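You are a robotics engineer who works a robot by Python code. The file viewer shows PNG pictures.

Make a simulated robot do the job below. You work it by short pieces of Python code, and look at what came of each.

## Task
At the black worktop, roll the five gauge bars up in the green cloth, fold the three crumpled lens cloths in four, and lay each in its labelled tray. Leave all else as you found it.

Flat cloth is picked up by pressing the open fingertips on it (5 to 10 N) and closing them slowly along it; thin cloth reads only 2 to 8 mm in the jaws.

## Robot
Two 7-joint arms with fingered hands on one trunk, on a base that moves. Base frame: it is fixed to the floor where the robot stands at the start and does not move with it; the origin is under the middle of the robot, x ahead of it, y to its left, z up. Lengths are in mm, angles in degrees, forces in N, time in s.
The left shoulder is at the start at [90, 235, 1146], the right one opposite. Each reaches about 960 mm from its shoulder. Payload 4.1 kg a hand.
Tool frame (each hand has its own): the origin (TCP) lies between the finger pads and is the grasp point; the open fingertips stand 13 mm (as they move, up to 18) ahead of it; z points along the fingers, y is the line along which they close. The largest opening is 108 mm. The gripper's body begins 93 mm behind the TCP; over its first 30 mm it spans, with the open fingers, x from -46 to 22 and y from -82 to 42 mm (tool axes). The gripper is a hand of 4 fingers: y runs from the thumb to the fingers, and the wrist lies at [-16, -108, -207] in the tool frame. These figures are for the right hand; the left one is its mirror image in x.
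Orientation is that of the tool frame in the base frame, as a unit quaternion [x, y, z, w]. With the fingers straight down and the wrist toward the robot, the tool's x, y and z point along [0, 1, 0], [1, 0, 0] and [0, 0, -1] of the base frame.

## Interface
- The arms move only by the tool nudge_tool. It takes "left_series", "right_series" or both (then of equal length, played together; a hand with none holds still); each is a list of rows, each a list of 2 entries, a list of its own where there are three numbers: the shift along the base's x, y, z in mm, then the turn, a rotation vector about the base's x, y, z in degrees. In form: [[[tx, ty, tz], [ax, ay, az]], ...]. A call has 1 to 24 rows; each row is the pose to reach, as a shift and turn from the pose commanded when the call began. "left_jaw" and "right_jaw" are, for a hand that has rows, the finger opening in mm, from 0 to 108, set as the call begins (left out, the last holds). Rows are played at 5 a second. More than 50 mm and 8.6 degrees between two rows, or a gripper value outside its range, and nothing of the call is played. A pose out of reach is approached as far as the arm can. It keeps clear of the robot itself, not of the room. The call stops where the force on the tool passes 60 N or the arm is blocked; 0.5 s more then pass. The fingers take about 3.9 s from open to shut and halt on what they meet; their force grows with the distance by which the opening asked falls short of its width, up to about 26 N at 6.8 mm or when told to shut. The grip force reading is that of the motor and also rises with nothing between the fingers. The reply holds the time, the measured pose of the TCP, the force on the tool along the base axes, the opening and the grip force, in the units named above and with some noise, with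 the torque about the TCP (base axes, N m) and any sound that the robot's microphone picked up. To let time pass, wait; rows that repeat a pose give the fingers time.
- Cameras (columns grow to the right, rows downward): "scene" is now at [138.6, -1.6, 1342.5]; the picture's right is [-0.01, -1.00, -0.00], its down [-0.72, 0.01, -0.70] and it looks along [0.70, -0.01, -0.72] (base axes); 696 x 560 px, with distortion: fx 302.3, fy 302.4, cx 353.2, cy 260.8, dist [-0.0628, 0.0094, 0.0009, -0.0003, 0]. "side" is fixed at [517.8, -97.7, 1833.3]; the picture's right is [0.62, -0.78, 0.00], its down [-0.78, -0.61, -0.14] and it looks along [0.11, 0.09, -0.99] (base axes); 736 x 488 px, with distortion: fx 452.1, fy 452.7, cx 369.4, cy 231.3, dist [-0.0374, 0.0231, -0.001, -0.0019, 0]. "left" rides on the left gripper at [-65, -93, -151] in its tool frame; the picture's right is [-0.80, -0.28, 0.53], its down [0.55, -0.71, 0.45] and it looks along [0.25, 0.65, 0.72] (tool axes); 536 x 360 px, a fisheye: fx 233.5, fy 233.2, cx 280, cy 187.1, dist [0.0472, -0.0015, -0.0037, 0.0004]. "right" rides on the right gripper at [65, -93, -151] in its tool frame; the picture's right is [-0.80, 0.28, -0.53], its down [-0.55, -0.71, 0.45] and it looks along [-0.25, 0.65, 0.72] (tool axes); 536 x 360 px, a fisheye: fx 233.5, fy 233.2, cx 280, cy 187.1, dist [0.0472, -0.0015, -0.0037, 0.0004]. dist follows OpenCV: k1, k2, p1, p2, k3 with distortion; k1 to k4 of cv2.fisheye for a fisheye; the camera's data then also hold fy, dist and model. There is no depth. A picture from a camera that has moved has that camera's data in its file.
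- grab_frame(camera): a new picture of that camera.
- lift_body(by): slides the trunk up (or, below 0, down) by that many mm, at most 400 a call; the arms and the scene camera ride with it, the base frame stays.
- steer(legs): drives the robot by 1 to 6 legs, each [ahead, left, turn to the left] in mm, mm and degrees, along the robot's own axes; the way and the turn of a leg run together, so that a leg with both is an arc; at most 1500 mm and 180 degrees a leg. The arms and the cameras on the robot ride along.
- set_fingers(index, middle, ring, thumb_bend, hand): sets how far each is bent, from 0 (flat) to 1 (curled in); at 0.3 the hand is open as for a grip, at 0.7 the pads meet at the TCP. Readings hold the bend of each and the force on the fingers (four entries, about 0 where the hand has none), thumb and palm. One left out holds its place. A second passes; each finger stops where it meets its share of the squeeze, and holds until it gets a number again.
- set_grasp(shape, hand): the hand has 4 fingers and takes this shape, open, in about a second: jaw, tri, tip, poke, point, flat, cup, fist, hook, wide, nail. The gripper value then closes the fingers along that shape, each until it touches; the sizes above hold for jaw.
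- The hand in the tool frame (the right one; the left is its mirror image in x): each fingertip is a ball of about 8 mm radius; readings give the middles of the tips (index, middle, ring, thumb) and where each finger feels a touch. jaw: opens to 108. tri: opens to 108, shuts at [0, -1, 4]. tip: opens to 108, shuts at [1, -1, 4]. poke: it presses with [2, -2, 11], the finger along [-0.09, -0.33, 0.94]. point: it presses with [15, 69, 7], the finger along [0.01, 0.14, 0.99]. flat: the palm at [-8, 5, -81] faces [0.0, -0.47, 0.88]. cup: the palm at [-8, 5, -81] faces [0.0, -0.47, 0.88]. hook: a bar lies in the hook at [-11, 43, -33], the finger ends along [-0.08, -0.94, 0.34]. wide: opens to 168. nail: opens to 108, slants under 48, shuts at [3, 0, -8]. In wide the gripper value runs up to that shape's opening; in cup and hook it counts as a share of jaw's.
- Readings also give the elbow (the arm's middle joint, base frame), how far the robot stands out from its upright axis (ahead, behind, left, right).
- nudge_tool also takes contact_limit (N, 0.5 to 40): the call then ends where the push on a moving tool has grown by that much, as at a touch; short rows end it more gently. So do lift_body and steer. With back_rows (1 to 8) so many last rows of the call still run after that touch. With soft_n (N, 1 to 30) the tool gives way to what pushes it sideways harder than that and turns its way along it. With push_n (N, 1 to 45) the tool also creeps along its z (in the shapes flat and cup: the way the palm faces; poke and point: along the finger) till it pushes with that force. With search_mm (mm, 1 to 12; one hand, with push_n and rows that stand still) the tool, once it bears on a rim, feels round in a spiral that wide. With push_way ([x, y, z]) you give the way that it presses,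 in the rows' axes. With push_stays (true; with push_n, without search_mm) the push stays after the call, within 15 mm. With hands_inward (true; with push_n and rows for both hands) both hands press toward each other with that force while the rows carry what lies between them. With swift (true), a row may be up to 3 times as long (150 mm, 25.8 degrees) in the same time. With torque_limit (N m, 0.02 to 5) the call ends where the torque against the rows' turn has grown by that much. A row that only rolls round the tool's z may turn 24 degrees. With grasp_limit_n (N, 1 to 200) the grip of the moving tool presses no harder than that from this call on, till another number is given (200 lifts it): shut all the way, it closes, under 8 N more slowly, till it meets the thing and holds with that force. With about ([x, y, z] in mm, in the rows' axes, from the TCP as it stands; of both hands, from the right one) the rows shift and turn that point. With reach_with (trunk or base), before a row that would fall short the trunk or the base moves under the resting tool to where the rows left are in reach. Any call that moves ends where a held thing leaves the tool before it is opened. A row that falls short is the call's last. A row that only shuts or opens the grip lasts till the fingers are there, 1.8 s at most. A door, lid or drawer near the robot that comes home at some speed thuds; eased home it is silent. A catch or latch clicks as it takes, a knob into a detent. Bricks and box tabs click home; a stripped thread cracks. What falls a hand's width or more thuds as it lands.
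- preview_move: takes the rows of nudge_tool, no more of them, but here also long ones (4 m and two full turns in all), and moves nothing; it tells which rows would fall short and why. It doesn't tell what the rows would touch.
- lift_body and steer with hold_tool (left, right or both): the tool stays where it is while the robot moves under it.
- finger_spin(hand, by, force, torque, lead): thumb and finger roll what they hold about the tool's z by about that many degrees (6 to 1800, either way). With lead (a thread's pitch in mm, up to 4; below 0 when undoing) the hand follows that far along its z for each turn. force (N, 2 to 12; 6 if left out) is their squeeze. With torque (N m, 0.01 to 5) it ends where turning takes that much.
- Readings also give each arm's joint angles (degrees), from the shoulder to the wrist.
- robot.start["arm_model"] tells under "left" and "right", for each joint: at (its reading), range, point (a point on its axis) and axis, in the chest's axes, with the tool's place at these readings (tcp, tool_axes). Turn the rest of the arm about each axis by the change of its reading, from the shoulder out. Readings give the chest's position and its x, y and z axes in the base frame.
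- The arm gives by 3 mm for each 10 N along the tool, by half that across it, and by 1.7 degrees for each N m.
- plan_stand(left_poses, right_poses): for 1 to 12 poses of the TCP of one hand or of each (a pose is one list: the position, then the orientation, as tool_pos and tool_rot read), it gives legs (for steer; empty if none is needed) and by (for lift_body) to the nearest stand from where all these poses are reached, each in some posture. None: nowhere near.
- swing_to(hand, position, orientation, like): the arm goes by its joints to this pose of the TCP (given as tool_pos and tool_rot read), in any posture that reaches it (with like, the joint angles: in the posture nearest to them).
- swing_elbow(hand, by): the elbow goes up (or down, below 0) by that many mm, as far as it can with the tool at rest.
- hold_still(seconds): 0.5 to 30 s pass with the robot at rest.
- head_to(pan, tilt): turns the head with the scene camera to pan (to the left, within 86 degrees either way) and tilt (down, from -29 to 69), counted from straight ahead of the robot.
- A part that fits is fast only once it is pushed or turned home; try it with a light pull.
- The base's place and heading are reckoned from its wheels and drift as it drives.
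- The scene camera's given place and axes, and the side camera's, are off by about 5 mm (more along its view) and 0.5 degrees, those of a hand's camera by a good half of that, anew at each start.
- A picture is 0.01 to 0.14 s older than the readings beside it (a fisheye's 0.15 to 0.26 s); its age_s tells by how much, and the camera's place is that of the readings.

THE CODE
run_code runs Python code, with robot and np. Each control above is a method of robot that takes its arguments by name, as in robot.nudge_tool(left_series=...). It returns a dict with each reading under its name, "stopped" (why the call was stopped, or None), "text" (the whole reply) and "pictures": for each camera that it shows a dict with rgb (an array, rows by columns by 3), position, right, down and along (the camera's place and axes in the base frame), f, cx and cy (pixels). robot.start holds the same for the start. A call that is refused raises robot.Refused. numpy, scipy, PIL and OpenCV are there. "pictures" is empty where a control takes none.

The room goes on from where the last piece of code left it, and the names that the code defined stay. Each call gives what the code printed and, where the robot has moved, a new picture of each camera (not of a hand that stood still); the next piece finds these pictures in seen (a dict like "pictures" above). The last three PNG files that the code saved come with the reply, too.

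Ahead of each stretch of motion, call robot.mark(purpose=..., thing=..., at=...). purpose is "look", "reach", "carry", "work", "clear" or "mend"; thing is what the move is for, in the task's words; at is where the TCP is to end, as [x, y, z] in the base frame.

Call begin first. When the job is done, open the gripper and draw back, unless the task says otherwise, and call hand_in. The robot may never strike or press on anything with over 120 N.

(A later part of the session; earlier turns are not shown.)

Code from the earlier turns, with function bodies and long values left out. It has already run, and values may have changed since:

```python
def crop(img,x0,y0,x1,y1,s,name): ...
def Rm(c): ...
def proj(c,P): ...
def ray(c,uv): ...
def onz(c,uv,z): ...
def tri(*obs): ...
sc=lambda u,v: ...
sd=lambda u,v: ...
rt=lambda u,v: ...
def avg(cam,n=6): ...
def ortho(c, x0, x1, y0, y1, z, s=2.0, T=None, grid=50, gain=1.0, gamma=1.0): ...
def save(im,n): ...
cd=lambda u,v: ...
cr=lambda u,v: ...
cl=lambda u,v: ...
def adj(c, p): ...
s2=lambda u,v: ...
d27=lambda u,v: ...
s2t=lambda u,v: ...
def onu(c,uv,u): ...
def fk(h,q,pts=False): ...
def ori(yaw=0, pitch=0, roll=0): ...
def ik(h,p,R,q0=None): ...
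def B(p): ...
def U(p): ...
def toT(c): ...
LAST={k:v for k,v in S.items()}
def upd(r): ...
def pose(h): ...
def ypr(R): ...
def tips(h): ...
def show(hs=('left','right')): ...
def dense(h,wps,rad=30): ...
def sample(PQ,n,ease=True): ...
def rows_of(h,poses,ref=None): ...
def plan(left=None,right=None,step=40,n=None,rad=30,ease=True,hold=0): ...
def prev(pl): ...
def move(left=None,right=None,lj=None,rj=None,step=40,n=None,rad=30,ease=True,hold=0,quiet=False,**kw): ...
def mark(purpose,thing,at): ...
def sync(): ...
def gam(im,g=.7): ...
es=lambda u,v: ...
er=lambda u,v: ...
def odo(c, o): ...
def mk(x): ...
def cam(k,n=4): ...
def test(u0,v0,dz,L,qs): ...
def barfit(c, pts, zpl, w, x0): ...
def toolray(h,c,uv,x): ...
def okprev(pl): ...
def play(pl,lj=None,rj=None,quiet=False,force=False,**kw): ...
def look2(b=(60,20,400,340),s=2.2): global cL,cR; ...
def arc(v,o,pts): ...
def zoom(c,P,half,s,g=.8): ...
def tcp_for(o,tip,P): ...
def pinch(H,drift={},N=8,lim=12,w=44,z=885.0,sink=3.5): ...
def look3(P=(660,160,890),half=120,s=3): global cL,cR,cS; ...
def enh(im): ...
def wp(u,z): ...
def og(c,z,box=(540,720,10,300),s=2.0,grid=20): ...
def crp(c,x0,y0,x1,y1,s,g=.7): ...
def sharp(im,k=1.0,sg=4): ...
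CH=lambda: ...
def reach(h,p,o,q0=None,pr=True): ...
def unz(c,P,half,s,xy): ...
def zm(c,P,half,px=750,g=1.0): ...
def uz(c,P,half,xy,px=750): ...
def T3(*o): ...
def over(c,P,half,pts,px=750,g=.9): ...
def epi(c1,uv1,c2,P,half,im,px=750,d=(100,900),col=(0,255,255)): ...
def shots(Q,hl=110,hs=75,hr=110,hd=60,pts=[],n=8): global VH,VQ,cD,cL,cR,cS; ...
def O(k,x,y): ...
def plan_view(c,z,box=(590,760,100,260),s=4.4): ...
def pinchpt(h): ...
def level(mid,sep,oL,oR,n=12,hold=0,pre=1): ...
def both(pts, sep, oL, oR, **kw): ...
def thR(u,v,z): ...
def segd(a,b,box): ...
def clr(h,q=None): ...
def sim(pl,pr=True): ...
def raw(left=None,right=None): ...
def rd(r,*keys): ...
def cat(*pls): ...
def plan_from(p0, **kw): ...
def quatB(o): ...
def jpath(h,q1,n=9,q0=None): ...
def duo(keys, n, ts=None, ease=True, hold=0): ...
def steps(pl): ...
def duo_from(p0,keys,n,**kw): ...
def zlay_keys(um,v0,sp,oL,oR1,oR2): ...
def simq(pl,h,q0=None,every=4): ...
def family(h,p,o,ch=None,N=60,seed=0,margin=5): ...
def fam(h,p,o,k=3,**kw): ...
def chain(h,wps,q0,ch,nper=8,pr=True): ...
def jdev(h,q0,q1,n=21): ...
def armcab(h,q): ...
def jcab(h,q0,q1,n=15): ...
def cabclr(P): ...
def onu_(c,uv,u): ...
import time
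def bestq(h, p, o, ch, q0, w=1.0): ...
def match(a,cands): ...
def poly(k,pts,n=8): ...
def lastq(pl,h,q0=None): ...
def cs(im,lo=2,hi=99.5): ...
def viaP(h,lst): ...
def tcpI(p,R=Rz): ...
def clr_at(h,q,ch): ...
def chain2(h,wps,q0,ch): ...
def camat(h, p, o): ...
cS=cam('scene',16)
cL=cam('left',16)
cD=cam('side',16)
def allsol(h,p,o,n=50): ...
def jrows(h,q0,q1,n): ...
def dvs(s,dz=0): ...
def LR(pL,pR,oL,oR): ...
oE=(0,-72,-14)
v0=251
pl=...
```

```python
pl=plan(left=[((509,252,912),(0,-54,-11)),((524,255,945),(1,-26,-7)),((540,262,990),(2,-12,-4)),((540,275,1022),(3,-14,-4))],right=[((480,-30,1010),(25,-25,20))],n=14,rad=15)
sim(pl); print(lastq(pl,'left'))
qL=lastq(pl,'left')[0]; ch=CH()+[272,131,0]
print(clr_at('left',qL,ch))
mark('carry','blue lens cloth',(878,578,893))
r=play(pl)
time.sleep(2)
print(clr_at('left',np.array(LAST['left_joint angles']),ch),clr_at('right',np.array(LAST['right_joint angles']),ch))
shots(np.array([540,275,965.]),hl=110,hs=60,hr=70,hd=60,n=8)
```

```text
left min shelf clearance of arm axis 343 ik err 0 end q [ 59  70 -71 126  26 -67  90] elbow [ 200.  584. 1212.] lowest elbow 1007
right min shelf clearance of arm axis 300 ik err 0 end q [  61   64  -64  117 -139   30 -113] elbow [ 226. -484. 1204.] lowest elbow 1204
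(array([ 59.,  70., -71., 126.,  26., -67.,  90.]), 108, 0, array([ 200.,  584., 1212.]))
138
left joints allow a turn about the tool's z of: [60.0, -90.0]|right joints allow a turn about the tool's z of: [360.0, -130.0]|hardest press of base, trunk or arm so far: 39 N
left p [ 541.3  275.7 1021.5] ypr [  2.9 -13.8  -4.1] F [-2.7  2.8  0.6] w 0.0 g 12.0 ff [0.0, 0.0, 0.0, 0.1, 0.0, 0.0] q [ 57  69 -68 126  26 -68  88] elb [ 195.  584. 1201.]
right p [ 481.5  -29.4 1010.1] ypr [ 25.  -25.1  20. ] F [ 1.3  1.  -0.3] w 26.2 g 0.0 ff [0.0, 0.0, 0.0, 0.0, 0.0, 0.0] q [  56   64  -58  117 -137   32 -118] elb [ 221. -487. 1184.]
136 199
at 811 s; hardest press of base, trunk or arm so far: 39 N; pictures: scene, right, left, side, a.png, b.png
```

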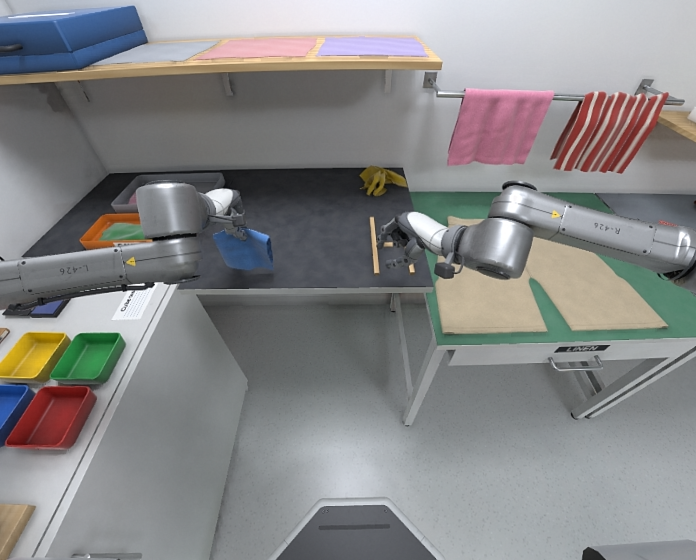

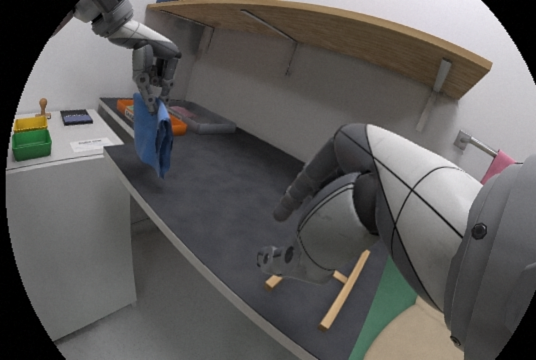

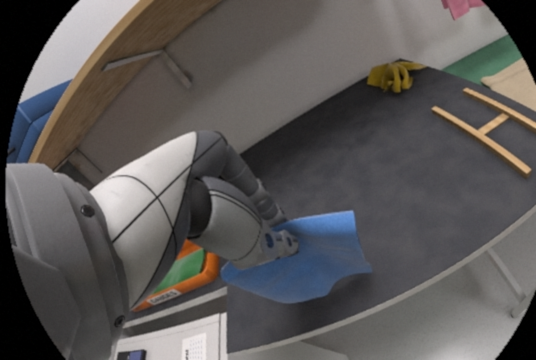

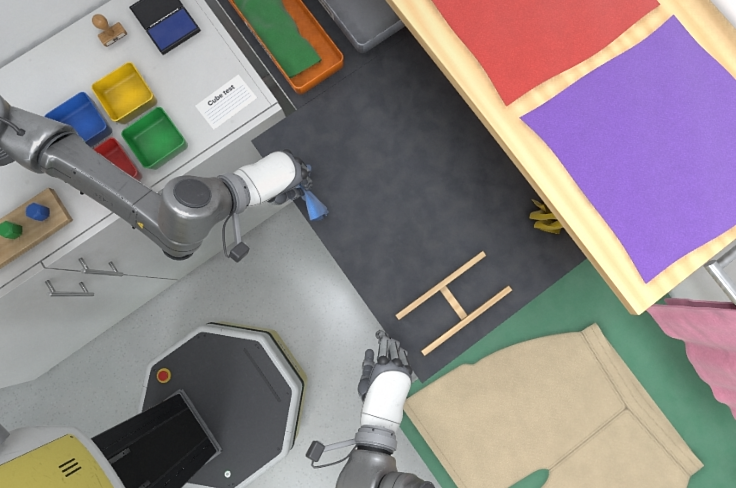

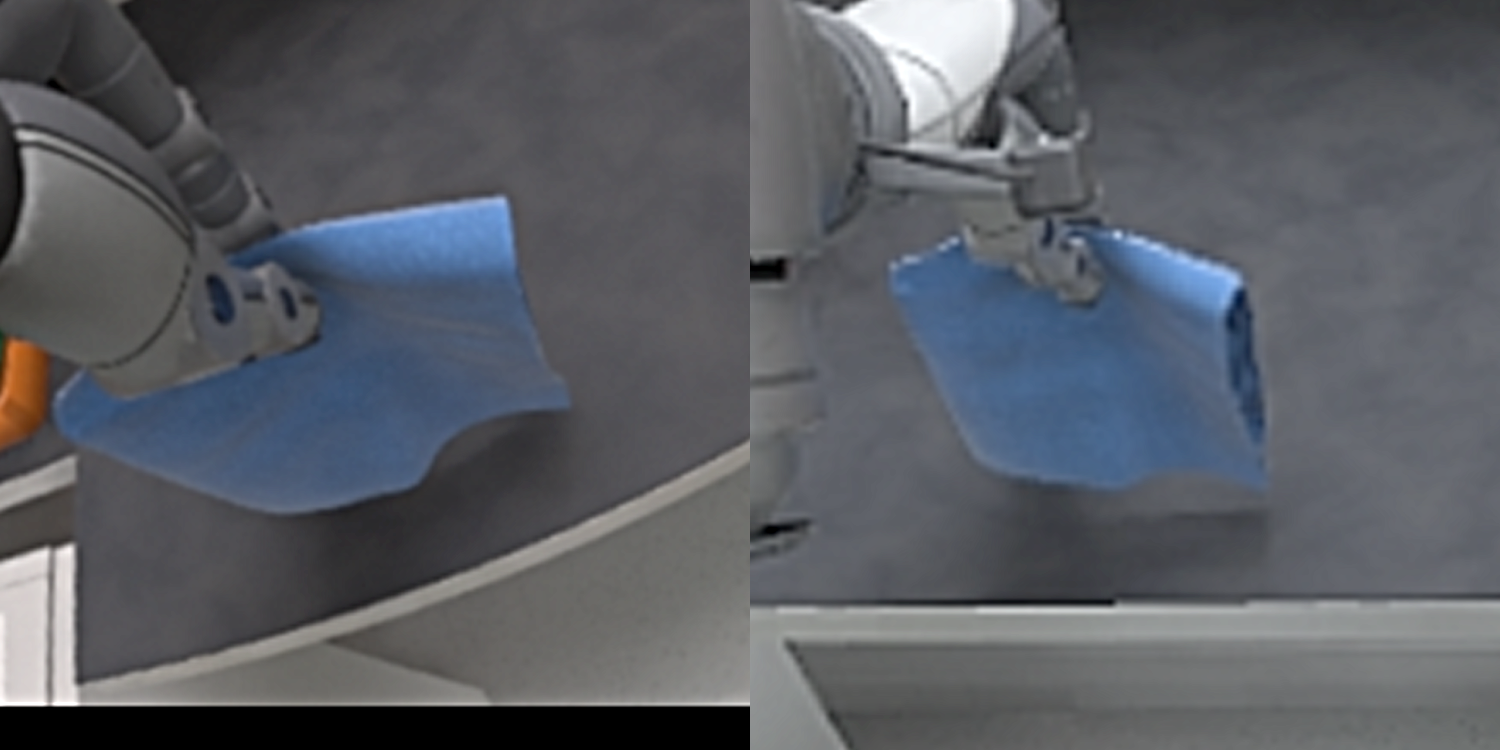

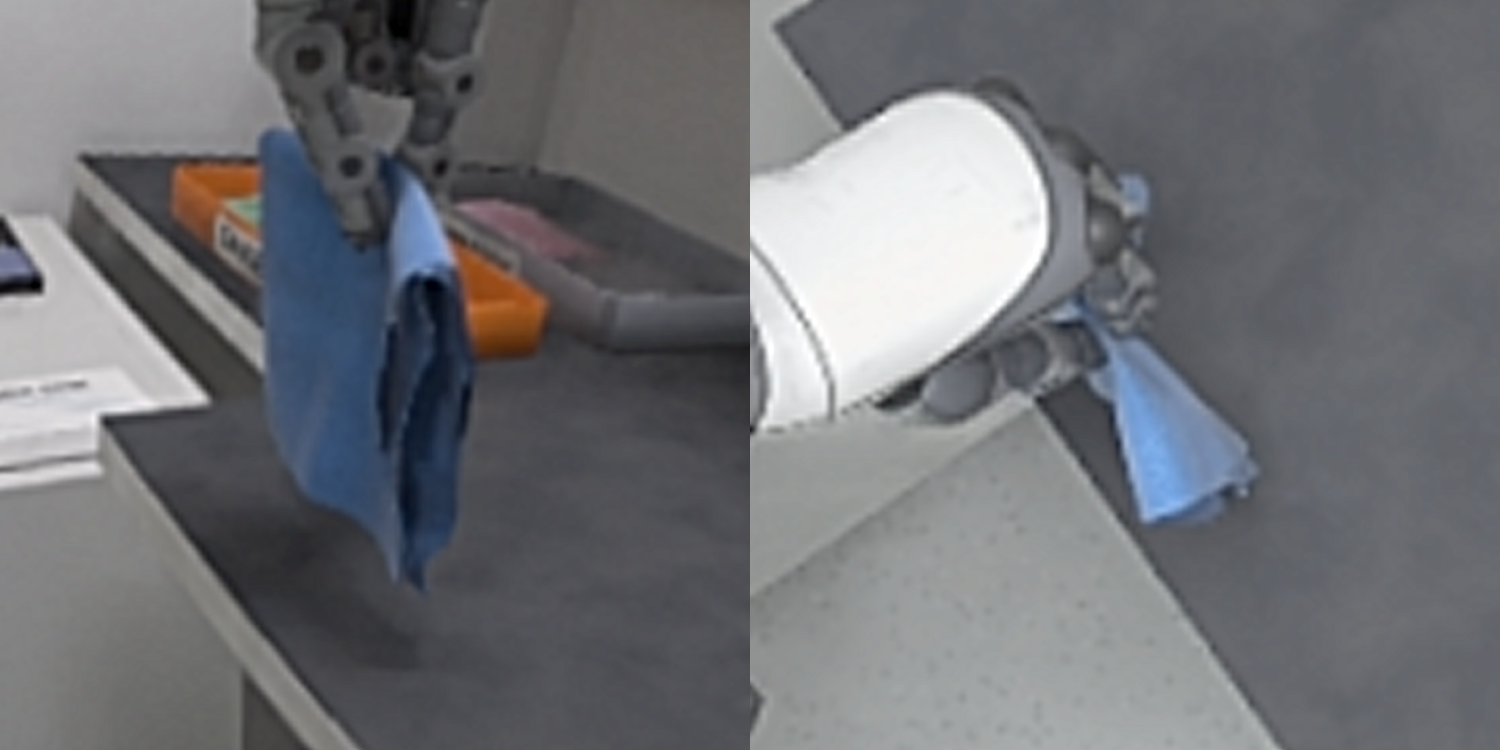

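```python
r=robot.steer(legs=[[270,131,0]]); upd(r); sync(); print(r['stopped'],CH().round()); show()
v0=578
pl=plan(left=[((880,520,1028),(3,-18,-4)),((950,v0,1018),(3,-20,-4)),((985,v0,1006),(3,-20,-4))],n=10,rad=25)
sim(pl); print(lastq(pl,'left'),okprev(pl))
```

```text
None [ 160.  173. 1234.]
left p [ 810.7  410.9 1021.9] ypr [  2.9 -14.1  -4. ] F [-0.8  1.6  1.9] w 0.0 g 12.0 ff [0.1, 0.0, 0.0, 0.1, 0.1, 0.1] q [ 57  69 -68 126  26 -68  88] elb [ 464.  720. 1201.]
right p [ 751.1  105.9 1010.1] ypr [ 25.  -25.1  20. ] F [-0.3  0.8 -0.4] w 26.2 g 0.1 ff [0.0, 0.0, 0.0, 0.0, 0.1, 0.0] q [  56   64  -58  117 -137   32 -118] elb [ 491. -352. 1184.]
left min shelf clearance of arm axis 102 ik err 0 end q [ 59  65 -70  84  35 -32  67] elbow [ 488.  703. 1198.] lowest elbow 1198
(array([ 59.,  65., -70.,  84.,  35., -32.,  67.]), 252, 0, array([ 488.,  703., 1198.])) True
at 815 s; hardest press of base, trunk or arm so far: 39 N; pictures: scene, right, left, side
```

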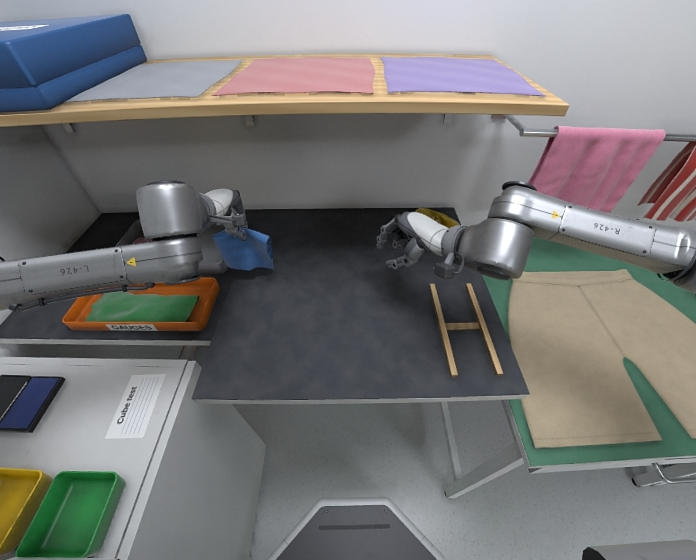

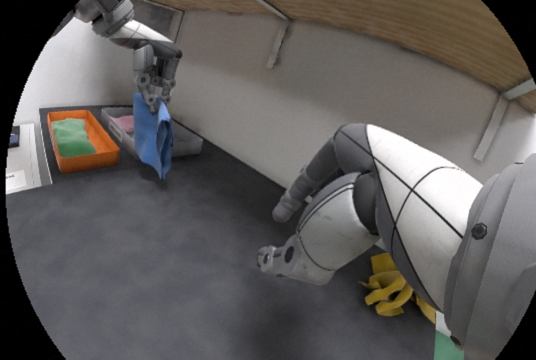

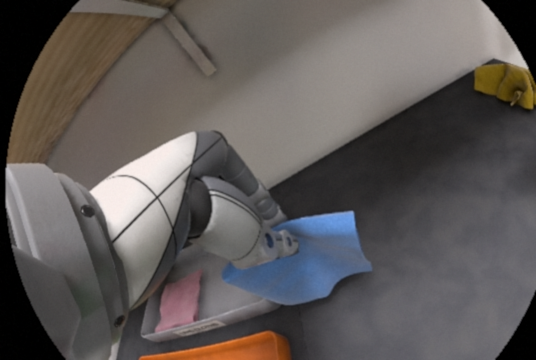

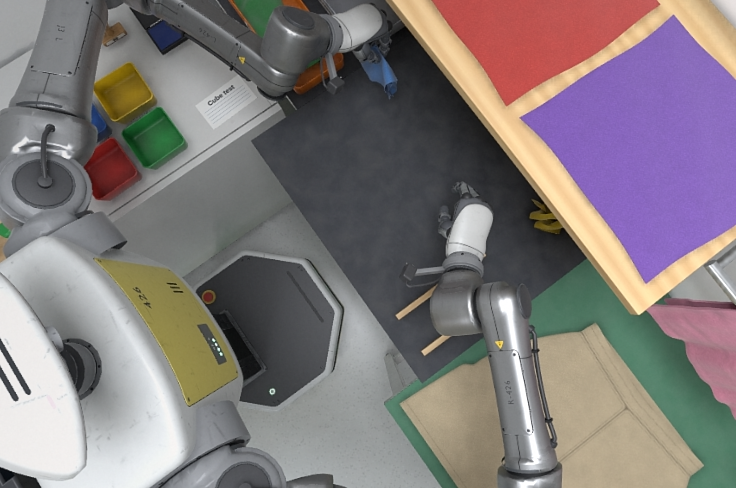

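```python
pl=plan(left=[((880,520,1032),(3,-20,-4)),((945,v0+2,1027),(3,-21,-4)),((982,v0+2,1004),(3,-19,-4))],n=11,rad=20)
sim(pl)
r=play(pl)
time.sleep(2)
shots(np.array([960,578,930.]),hl=130,hs=55,hr=55,hd=60,n=8)
```

```text
left min shelf clearance of arm axis 100 ik err 0 end q [ 60  66 -71  84  37 -32  66] elbow [ 488.  704. 1203.] lowest elbow 1202
left joints allow a turn about the tool's z of: [20.0, -120.0]|hardest press of base, trunk or arm so far: 39 N
left p [ 981.9  580.4 1003.9] ypr [  3.  -19.1  -4. ] F [-2.6  1.2  1.2] w 0.0 g 11.7 ff [0.0, 0.0, 0.0, 0.0, 0.0, 0.1] q [ 60  66 -70  85  37 -33  66] elb [ 483.  706. 1202.]
at 818 s; hardest press of base, trunk or arm so far: 39 N; pictures: scene, left, side, a.png, b.png
```

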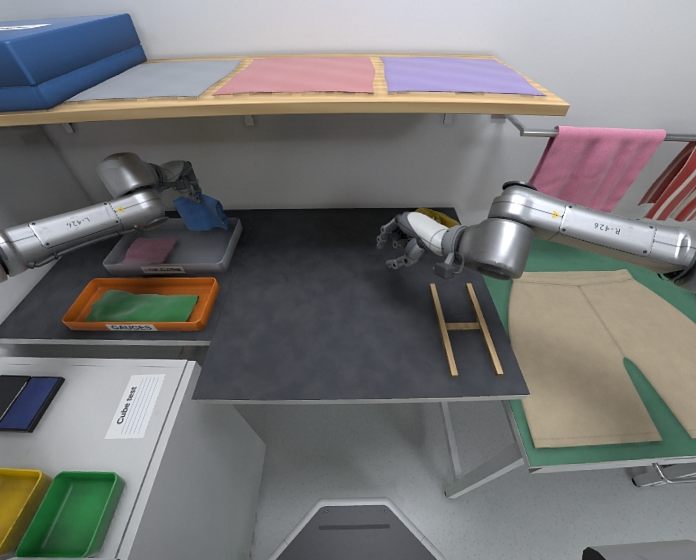

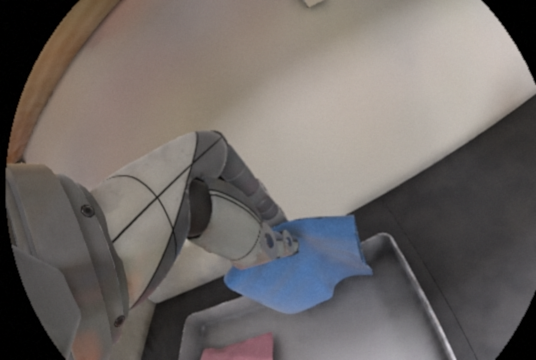

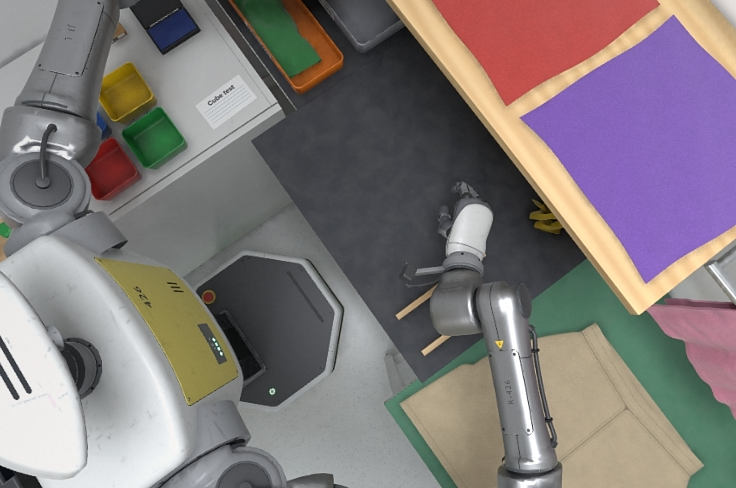

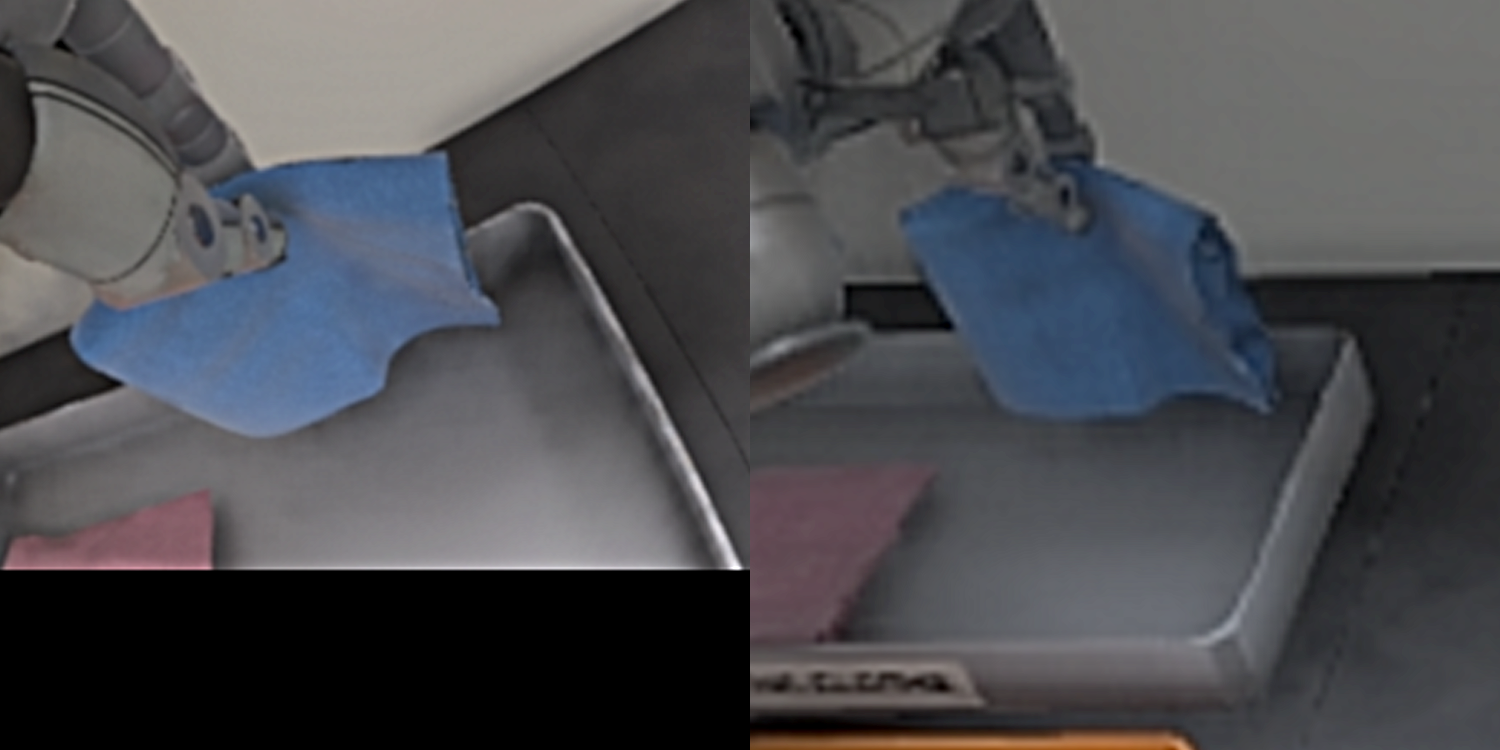

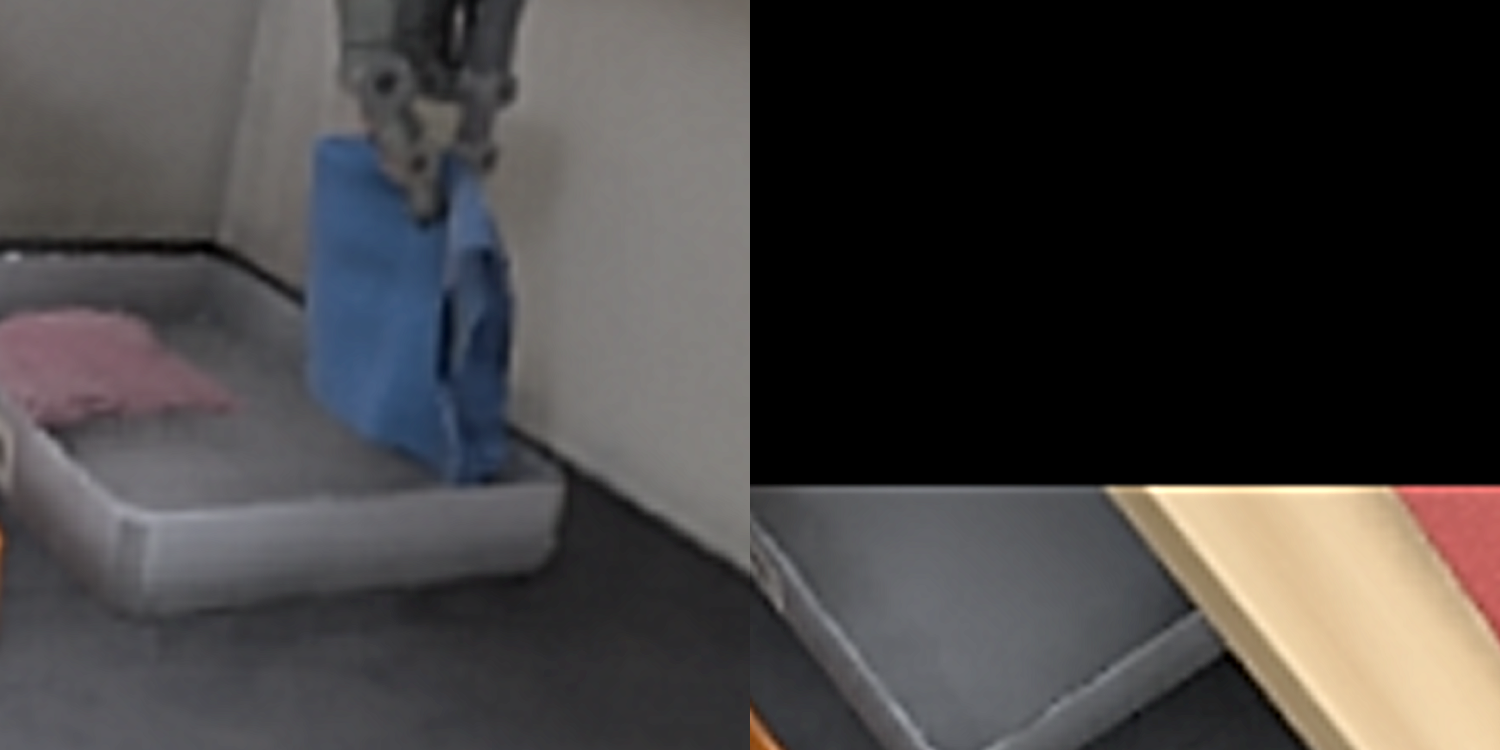

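```python
T3(O('L',500,322),O('S',1270,412),O('R',458,487))
T3(O('L',265,437),O('S',1012,414),O('R',315,392))
T3(O('L',383,385),O('S',1140,413),O('R',375,440))
T3(O('L',445,152),O('S',1212,215),O('R',490,250))
T3(O('L',70,340),O('S',902,215),O('R',318,142))
T3(O('L',540,204),O('S',1345,333),O('R',565,480))
```

```text
[978.9 535.1 896.3] [1.1 2.2 1.8]
[969.8 637.9 902. ] [1.3 1.8 0.7]
[972.2 585.9 899.5] [1.  0.6 1.2]
[966.1 523.3 999.2] [1.8 2.4 4.1]
[ 951.   633.8 1012.5] [1.8 2.4 4.1]
[1006.7  503.5  913. ] [0.6 0.9 0.9]
at 818 s; hardest press of base, trunk or arm so far: 39 N; pictures: none, as the robot has not moved
```

```python
v0=580
pl=plan(left=[((986,v0,986),(3,-17,-4)),((978,v0,979),(3,-16,-4)),((960,v0,973),(3,-15,-4)),((939,v0,954),(2,-13,-4)),((908,v0,924),(1,-11,-4)),((888,v0,902),(0,-9,-4)),((877,v0,893),(0,-8,-4))],n=16,rad=8)
sim(pl)
r=play(pl)
time.sleep(1)
shots(np.array([915,578,885.]),hl=130,hs=55,hr=55,hd=60,n=8)
```

```text
left min shelf clearance of arm axis 117 ik err 0 end q [ 50  71 -73  96  36 -33  68] elbow [ 440.  735. 1183.] lowest elbow 1183
left joints allow a turn about the tool's z of: [20.0, -160.0]|hardest press of base, trunk or arm so far: 39 N
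left p [877.4 580.  893.1] ypr [-0.1 -8.  -4.1] F [0.8 0.9 2.2] w 0.0 g 11.7 ff [0.1, 0.0, 0.0, 0.1, 0.0, 0.1] q [ 51  71 -73  96  36 -33  68] elb [ 436.  736. 1183.]
at 822 s; hardest press of base, trunk or arm so far: 39 N; pictures: scene, left, side, a.png, b.png
```

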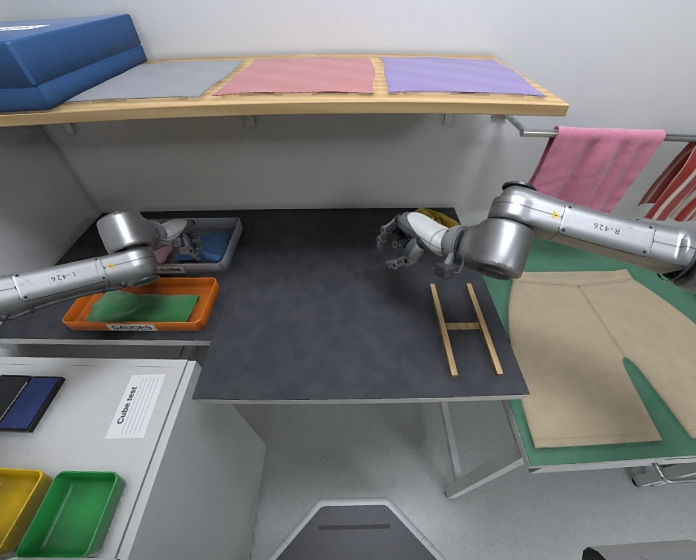

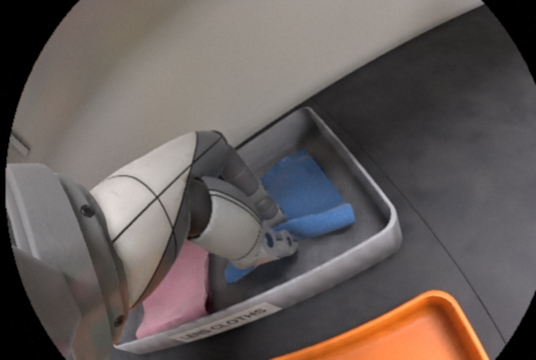

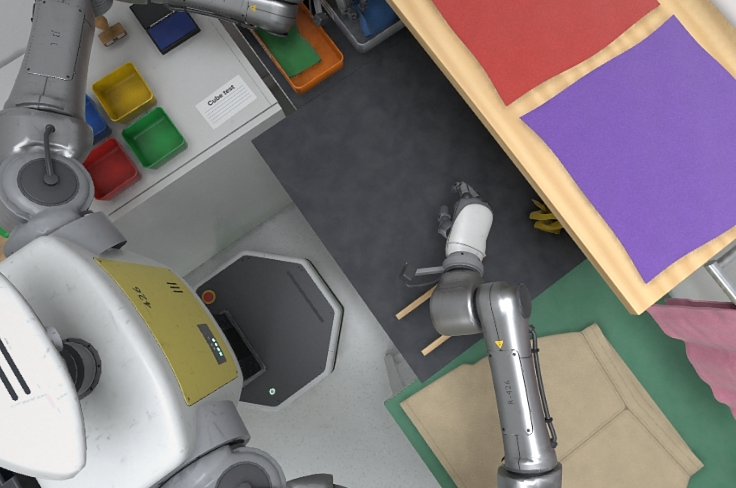

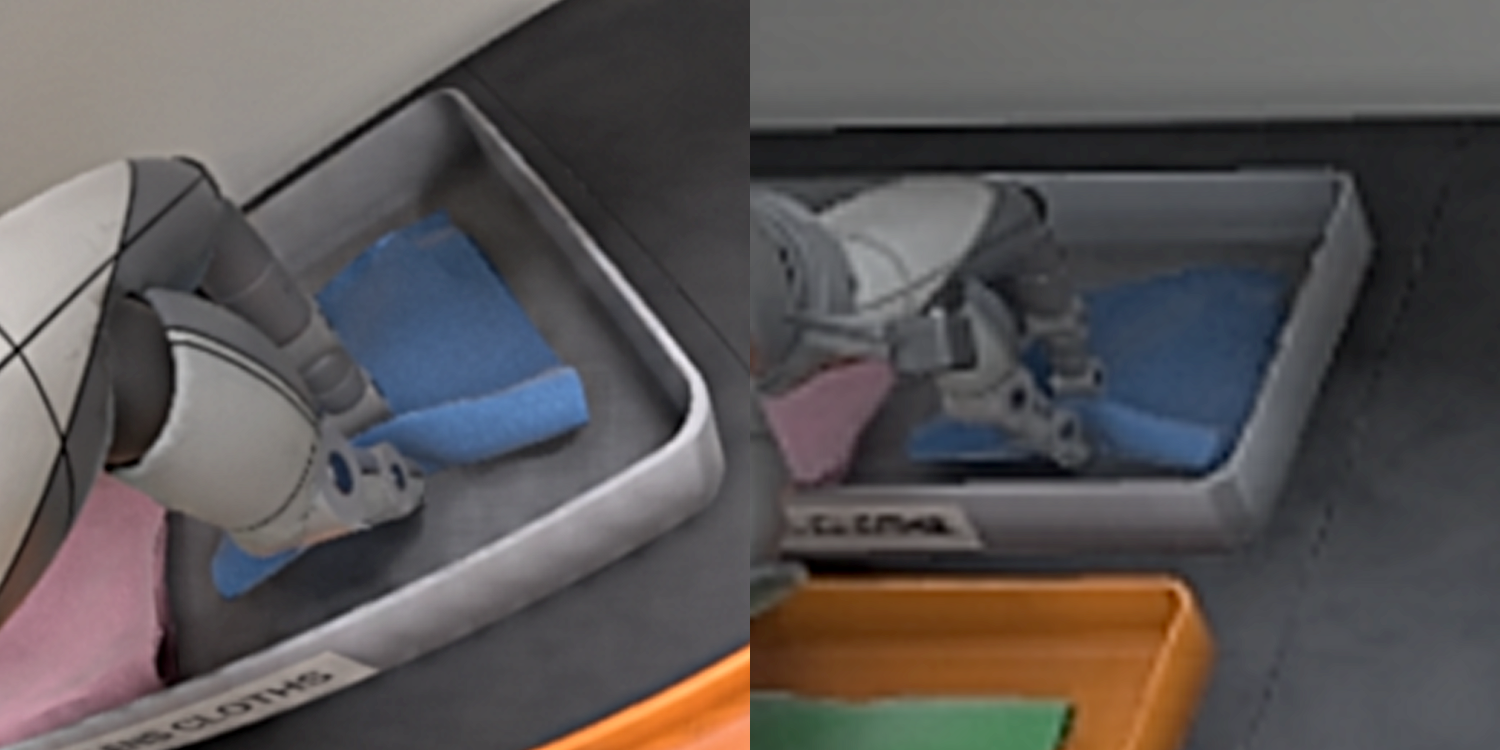

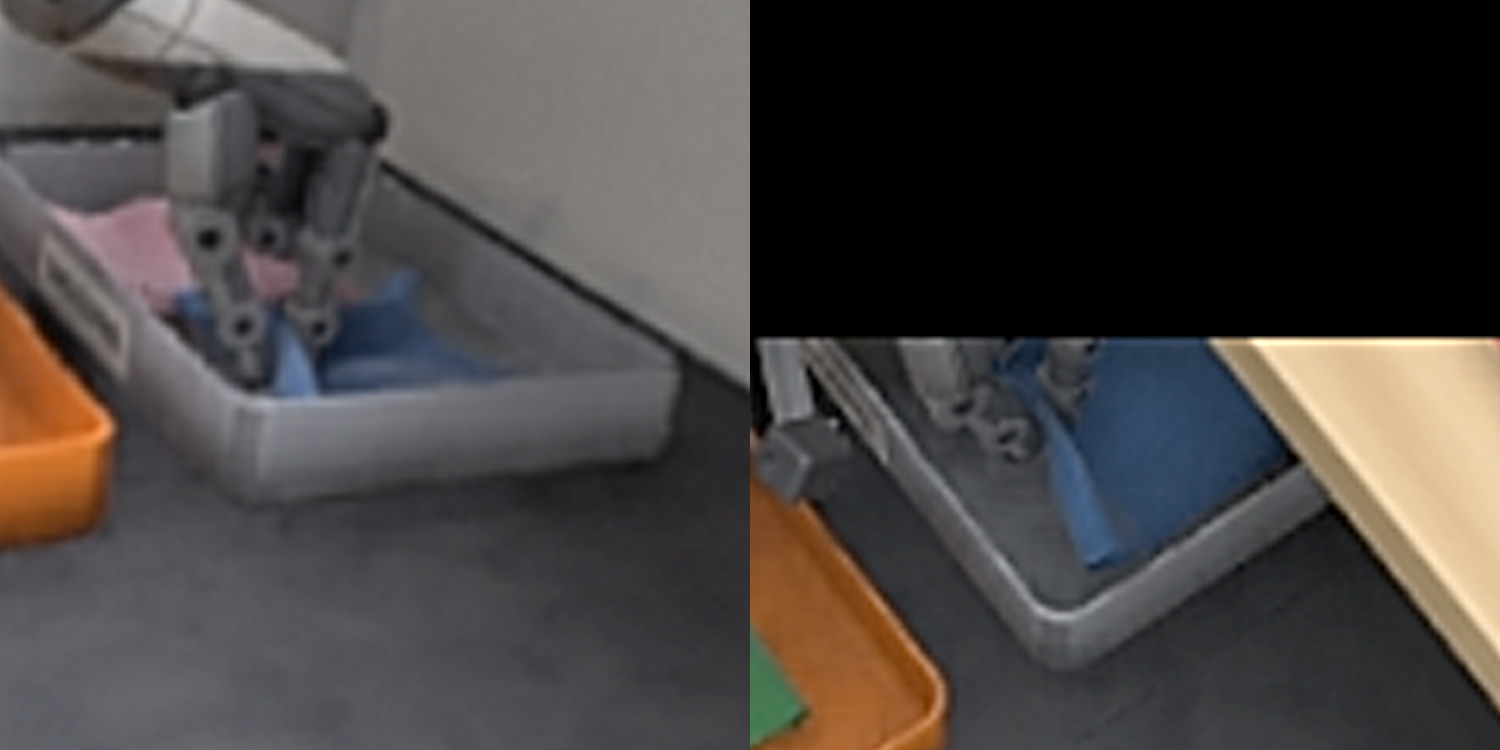

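```python
mark('clear','blue lens cloth',(870,610,985))
v0=580
p1=raw(left=[((877,v0,893.5),(0,-8,-4)),((876.5,v0,894),(0,-8,-4)),((876,v0,895),(0,-8,-4)),((875,v0,897),(0,-8,-4)),((873,v0,900),(0,-8,-4)),((870,v0,904),(0,-8,-4)),((867,v0,911),(0,-8,-4)),((864,v0,921),(1,-9,-4))])
p2=plan_from(p1,left=[((864,590,950),(8,-14,-4)),((875,612,985),(20,-22,-4))],n=5,ease=False)
pl=cat(p1,p2); sim(pl)
r=play(pl,lj=24)
time.sleep(2)
shots(np.array([915,600,885.]),hl=95,hs=50,hr=45,hd=60,n=12)
save(np.hstack([ortho(cL,820,1020,490,720,881,s=3.2,grid=25,gamma=.7),ortho(cS,820,1020,490,720,881,s=3.2,grid=25,gamma=.7)]),'c.png')
```

```text
left min shelf clearance of arm axis 163 ik err 0 end q [ 44  75 -62 106  13 -53  94] elbow [ 409.  752. 1184.] lowest elbow 1183
left joints allow a turn about the tool's z of: [360.0, -110.0]|hardest press of base, trunk or arm so far: 39 N
left p [875.  612.1 984.5] ypr [ 20.1 -21.7  -4.2] F [-0.   2.   0.5] w 24.6 g 0.1 ff [0.1, 0.0, 0.1, 0.0, 0.1, 0.0] q [ 45  75 -63 106  14 -53  94] elb [ 406.  753. 1186.]
at 826 s; hardest press of base, trunk or arm so far: 39 N; pictures: scene, left, side, a.png, b.png, c.png
```

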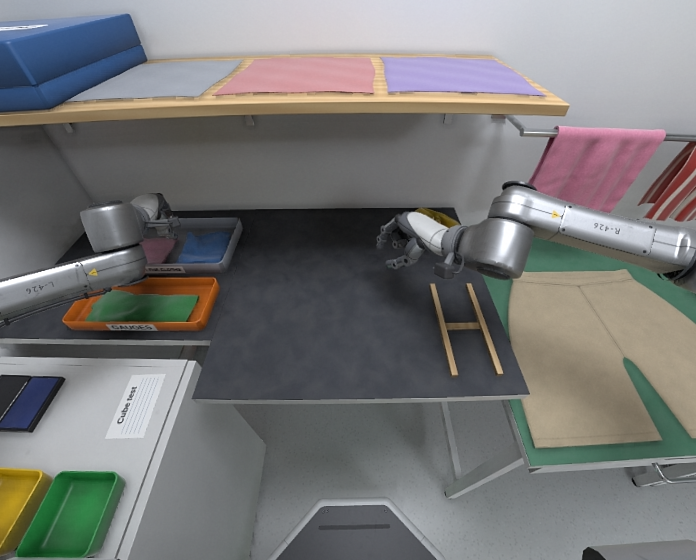

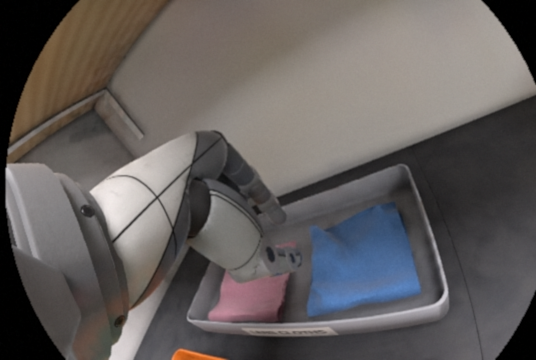

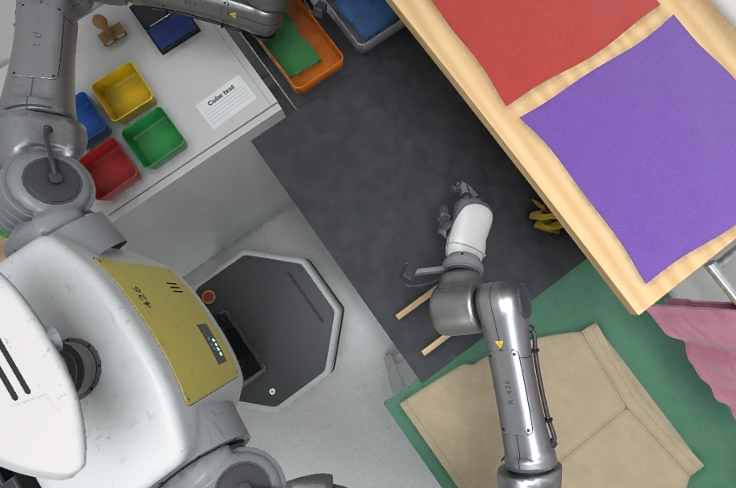

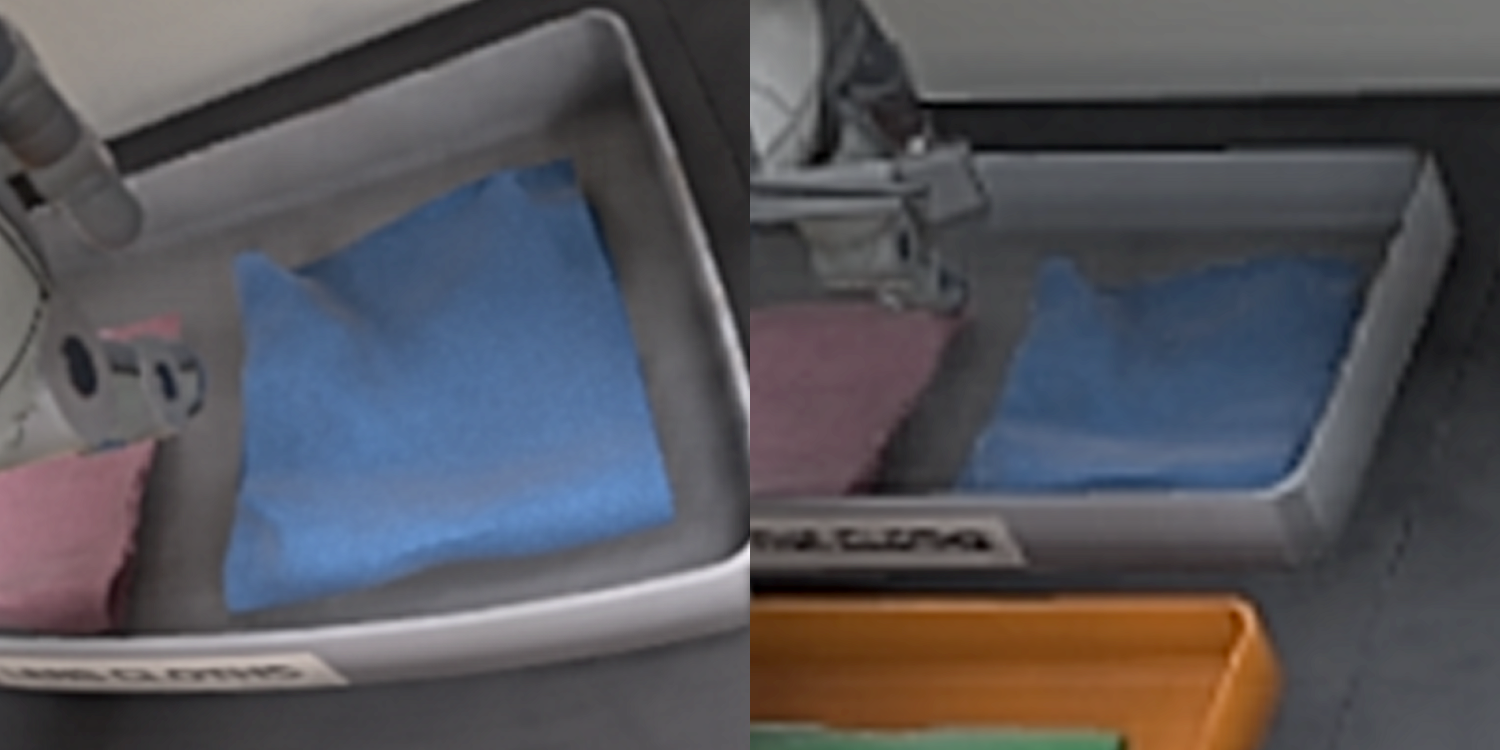

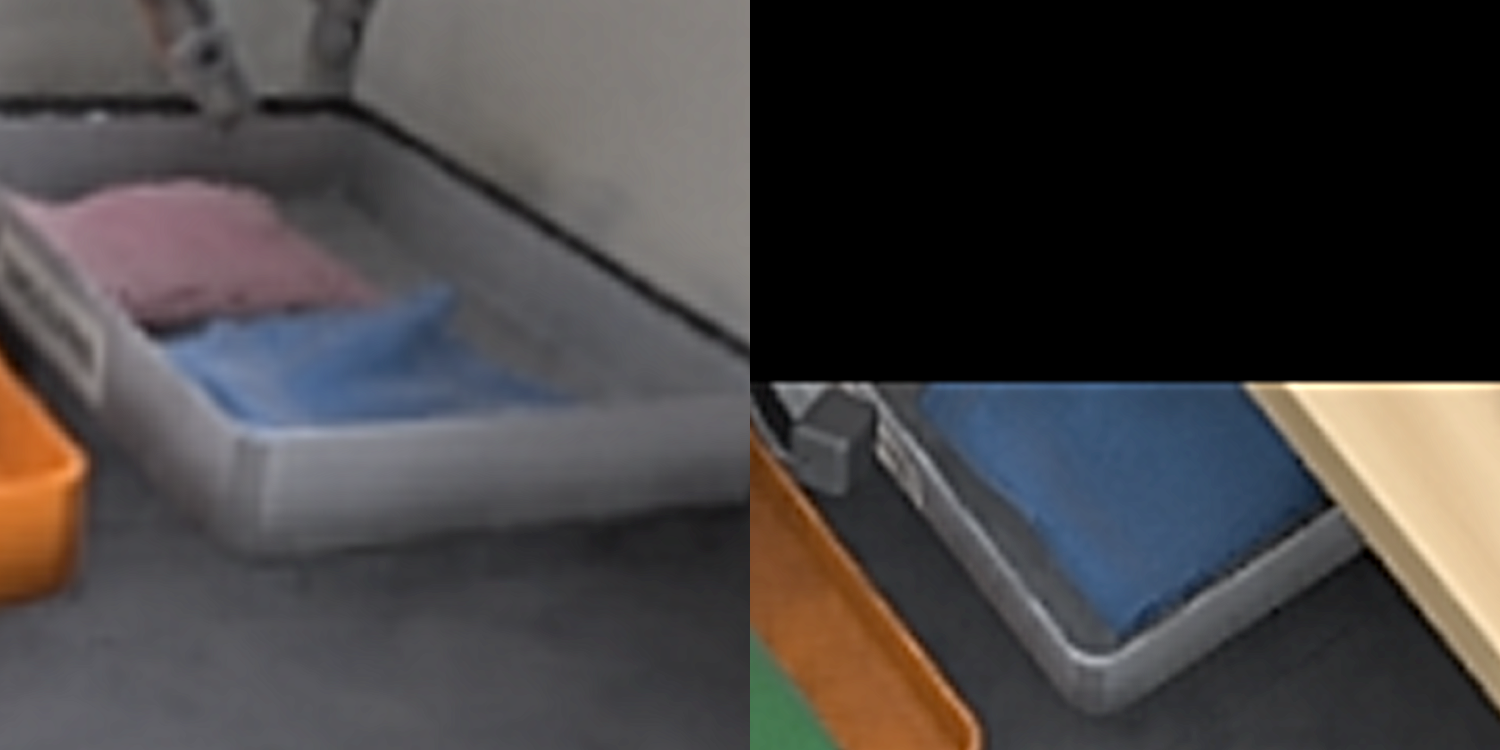

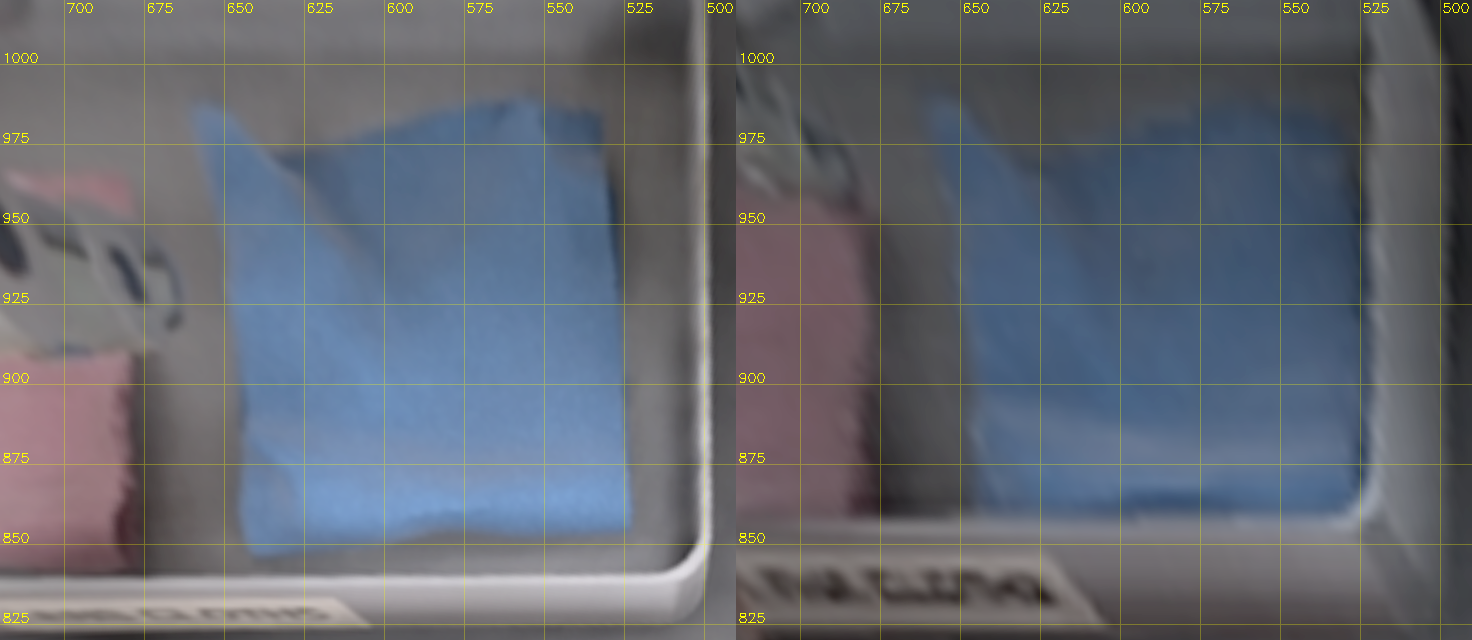

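```python
Pc=T3(O('L',240,253),O('S',1052,258),O('R',450,285))
o=(12,-5,-4); u,v=Pc[0]-11,Pc[1]-10
mark('work','blue lens cloth',(u,v,890))
pl=plan(left=[((u-8,v-3,940),(14,-9,-4)),((u,v,912),o)],n=7)
pl=cat(pl,raw(left=[((u,v,904),o),((u,v,897),o),((u,v,892),o),((u,v,890),o),((u,v,890),o),((u,v,896),o),((u-1,v,908),o)]))
pl=cat(pl,plan_from(pl,left=[((u-25,v-5,950),(16,-14,-4)),((875,612,990),(20,-24,-4))],n=6))
sim(pl)
r=play(pl,lj=0)
time.sleep(2)
shots(np.array([915,600,885.]),hl=95,hs=50,hr=45,hd=60,n=12)
```

```text
[965.5 643.  899.7] [1.6 1.5 1.3]
left min shelf clearance of arm axis 150 ik err 0 end q [ 42  74 -60 106  11 -54  94] elbow [ 405.  752. 1176.] lowest elbow 1168
left joints allow a turn about the tool's z of: [360.0, -110.0]|hardest press of base, trunk or arm so far: 39 N
left p [875.3 612.3 989.7] ypr [ 19.9 -23.9  -4. ] F [0.  2.4 1.8] w 0.0 g 3.1 ff [0.0, 0.1, 0.0, 0.0, 0.0, 0.0] q [ 44  75 -62 107  11 -54  95] elb [ 403.  753. 1184.]
at 830 s; hardest press of base, trunk or arm so far: 39 N; pictures: scene, left, side, a.png, b.png
```

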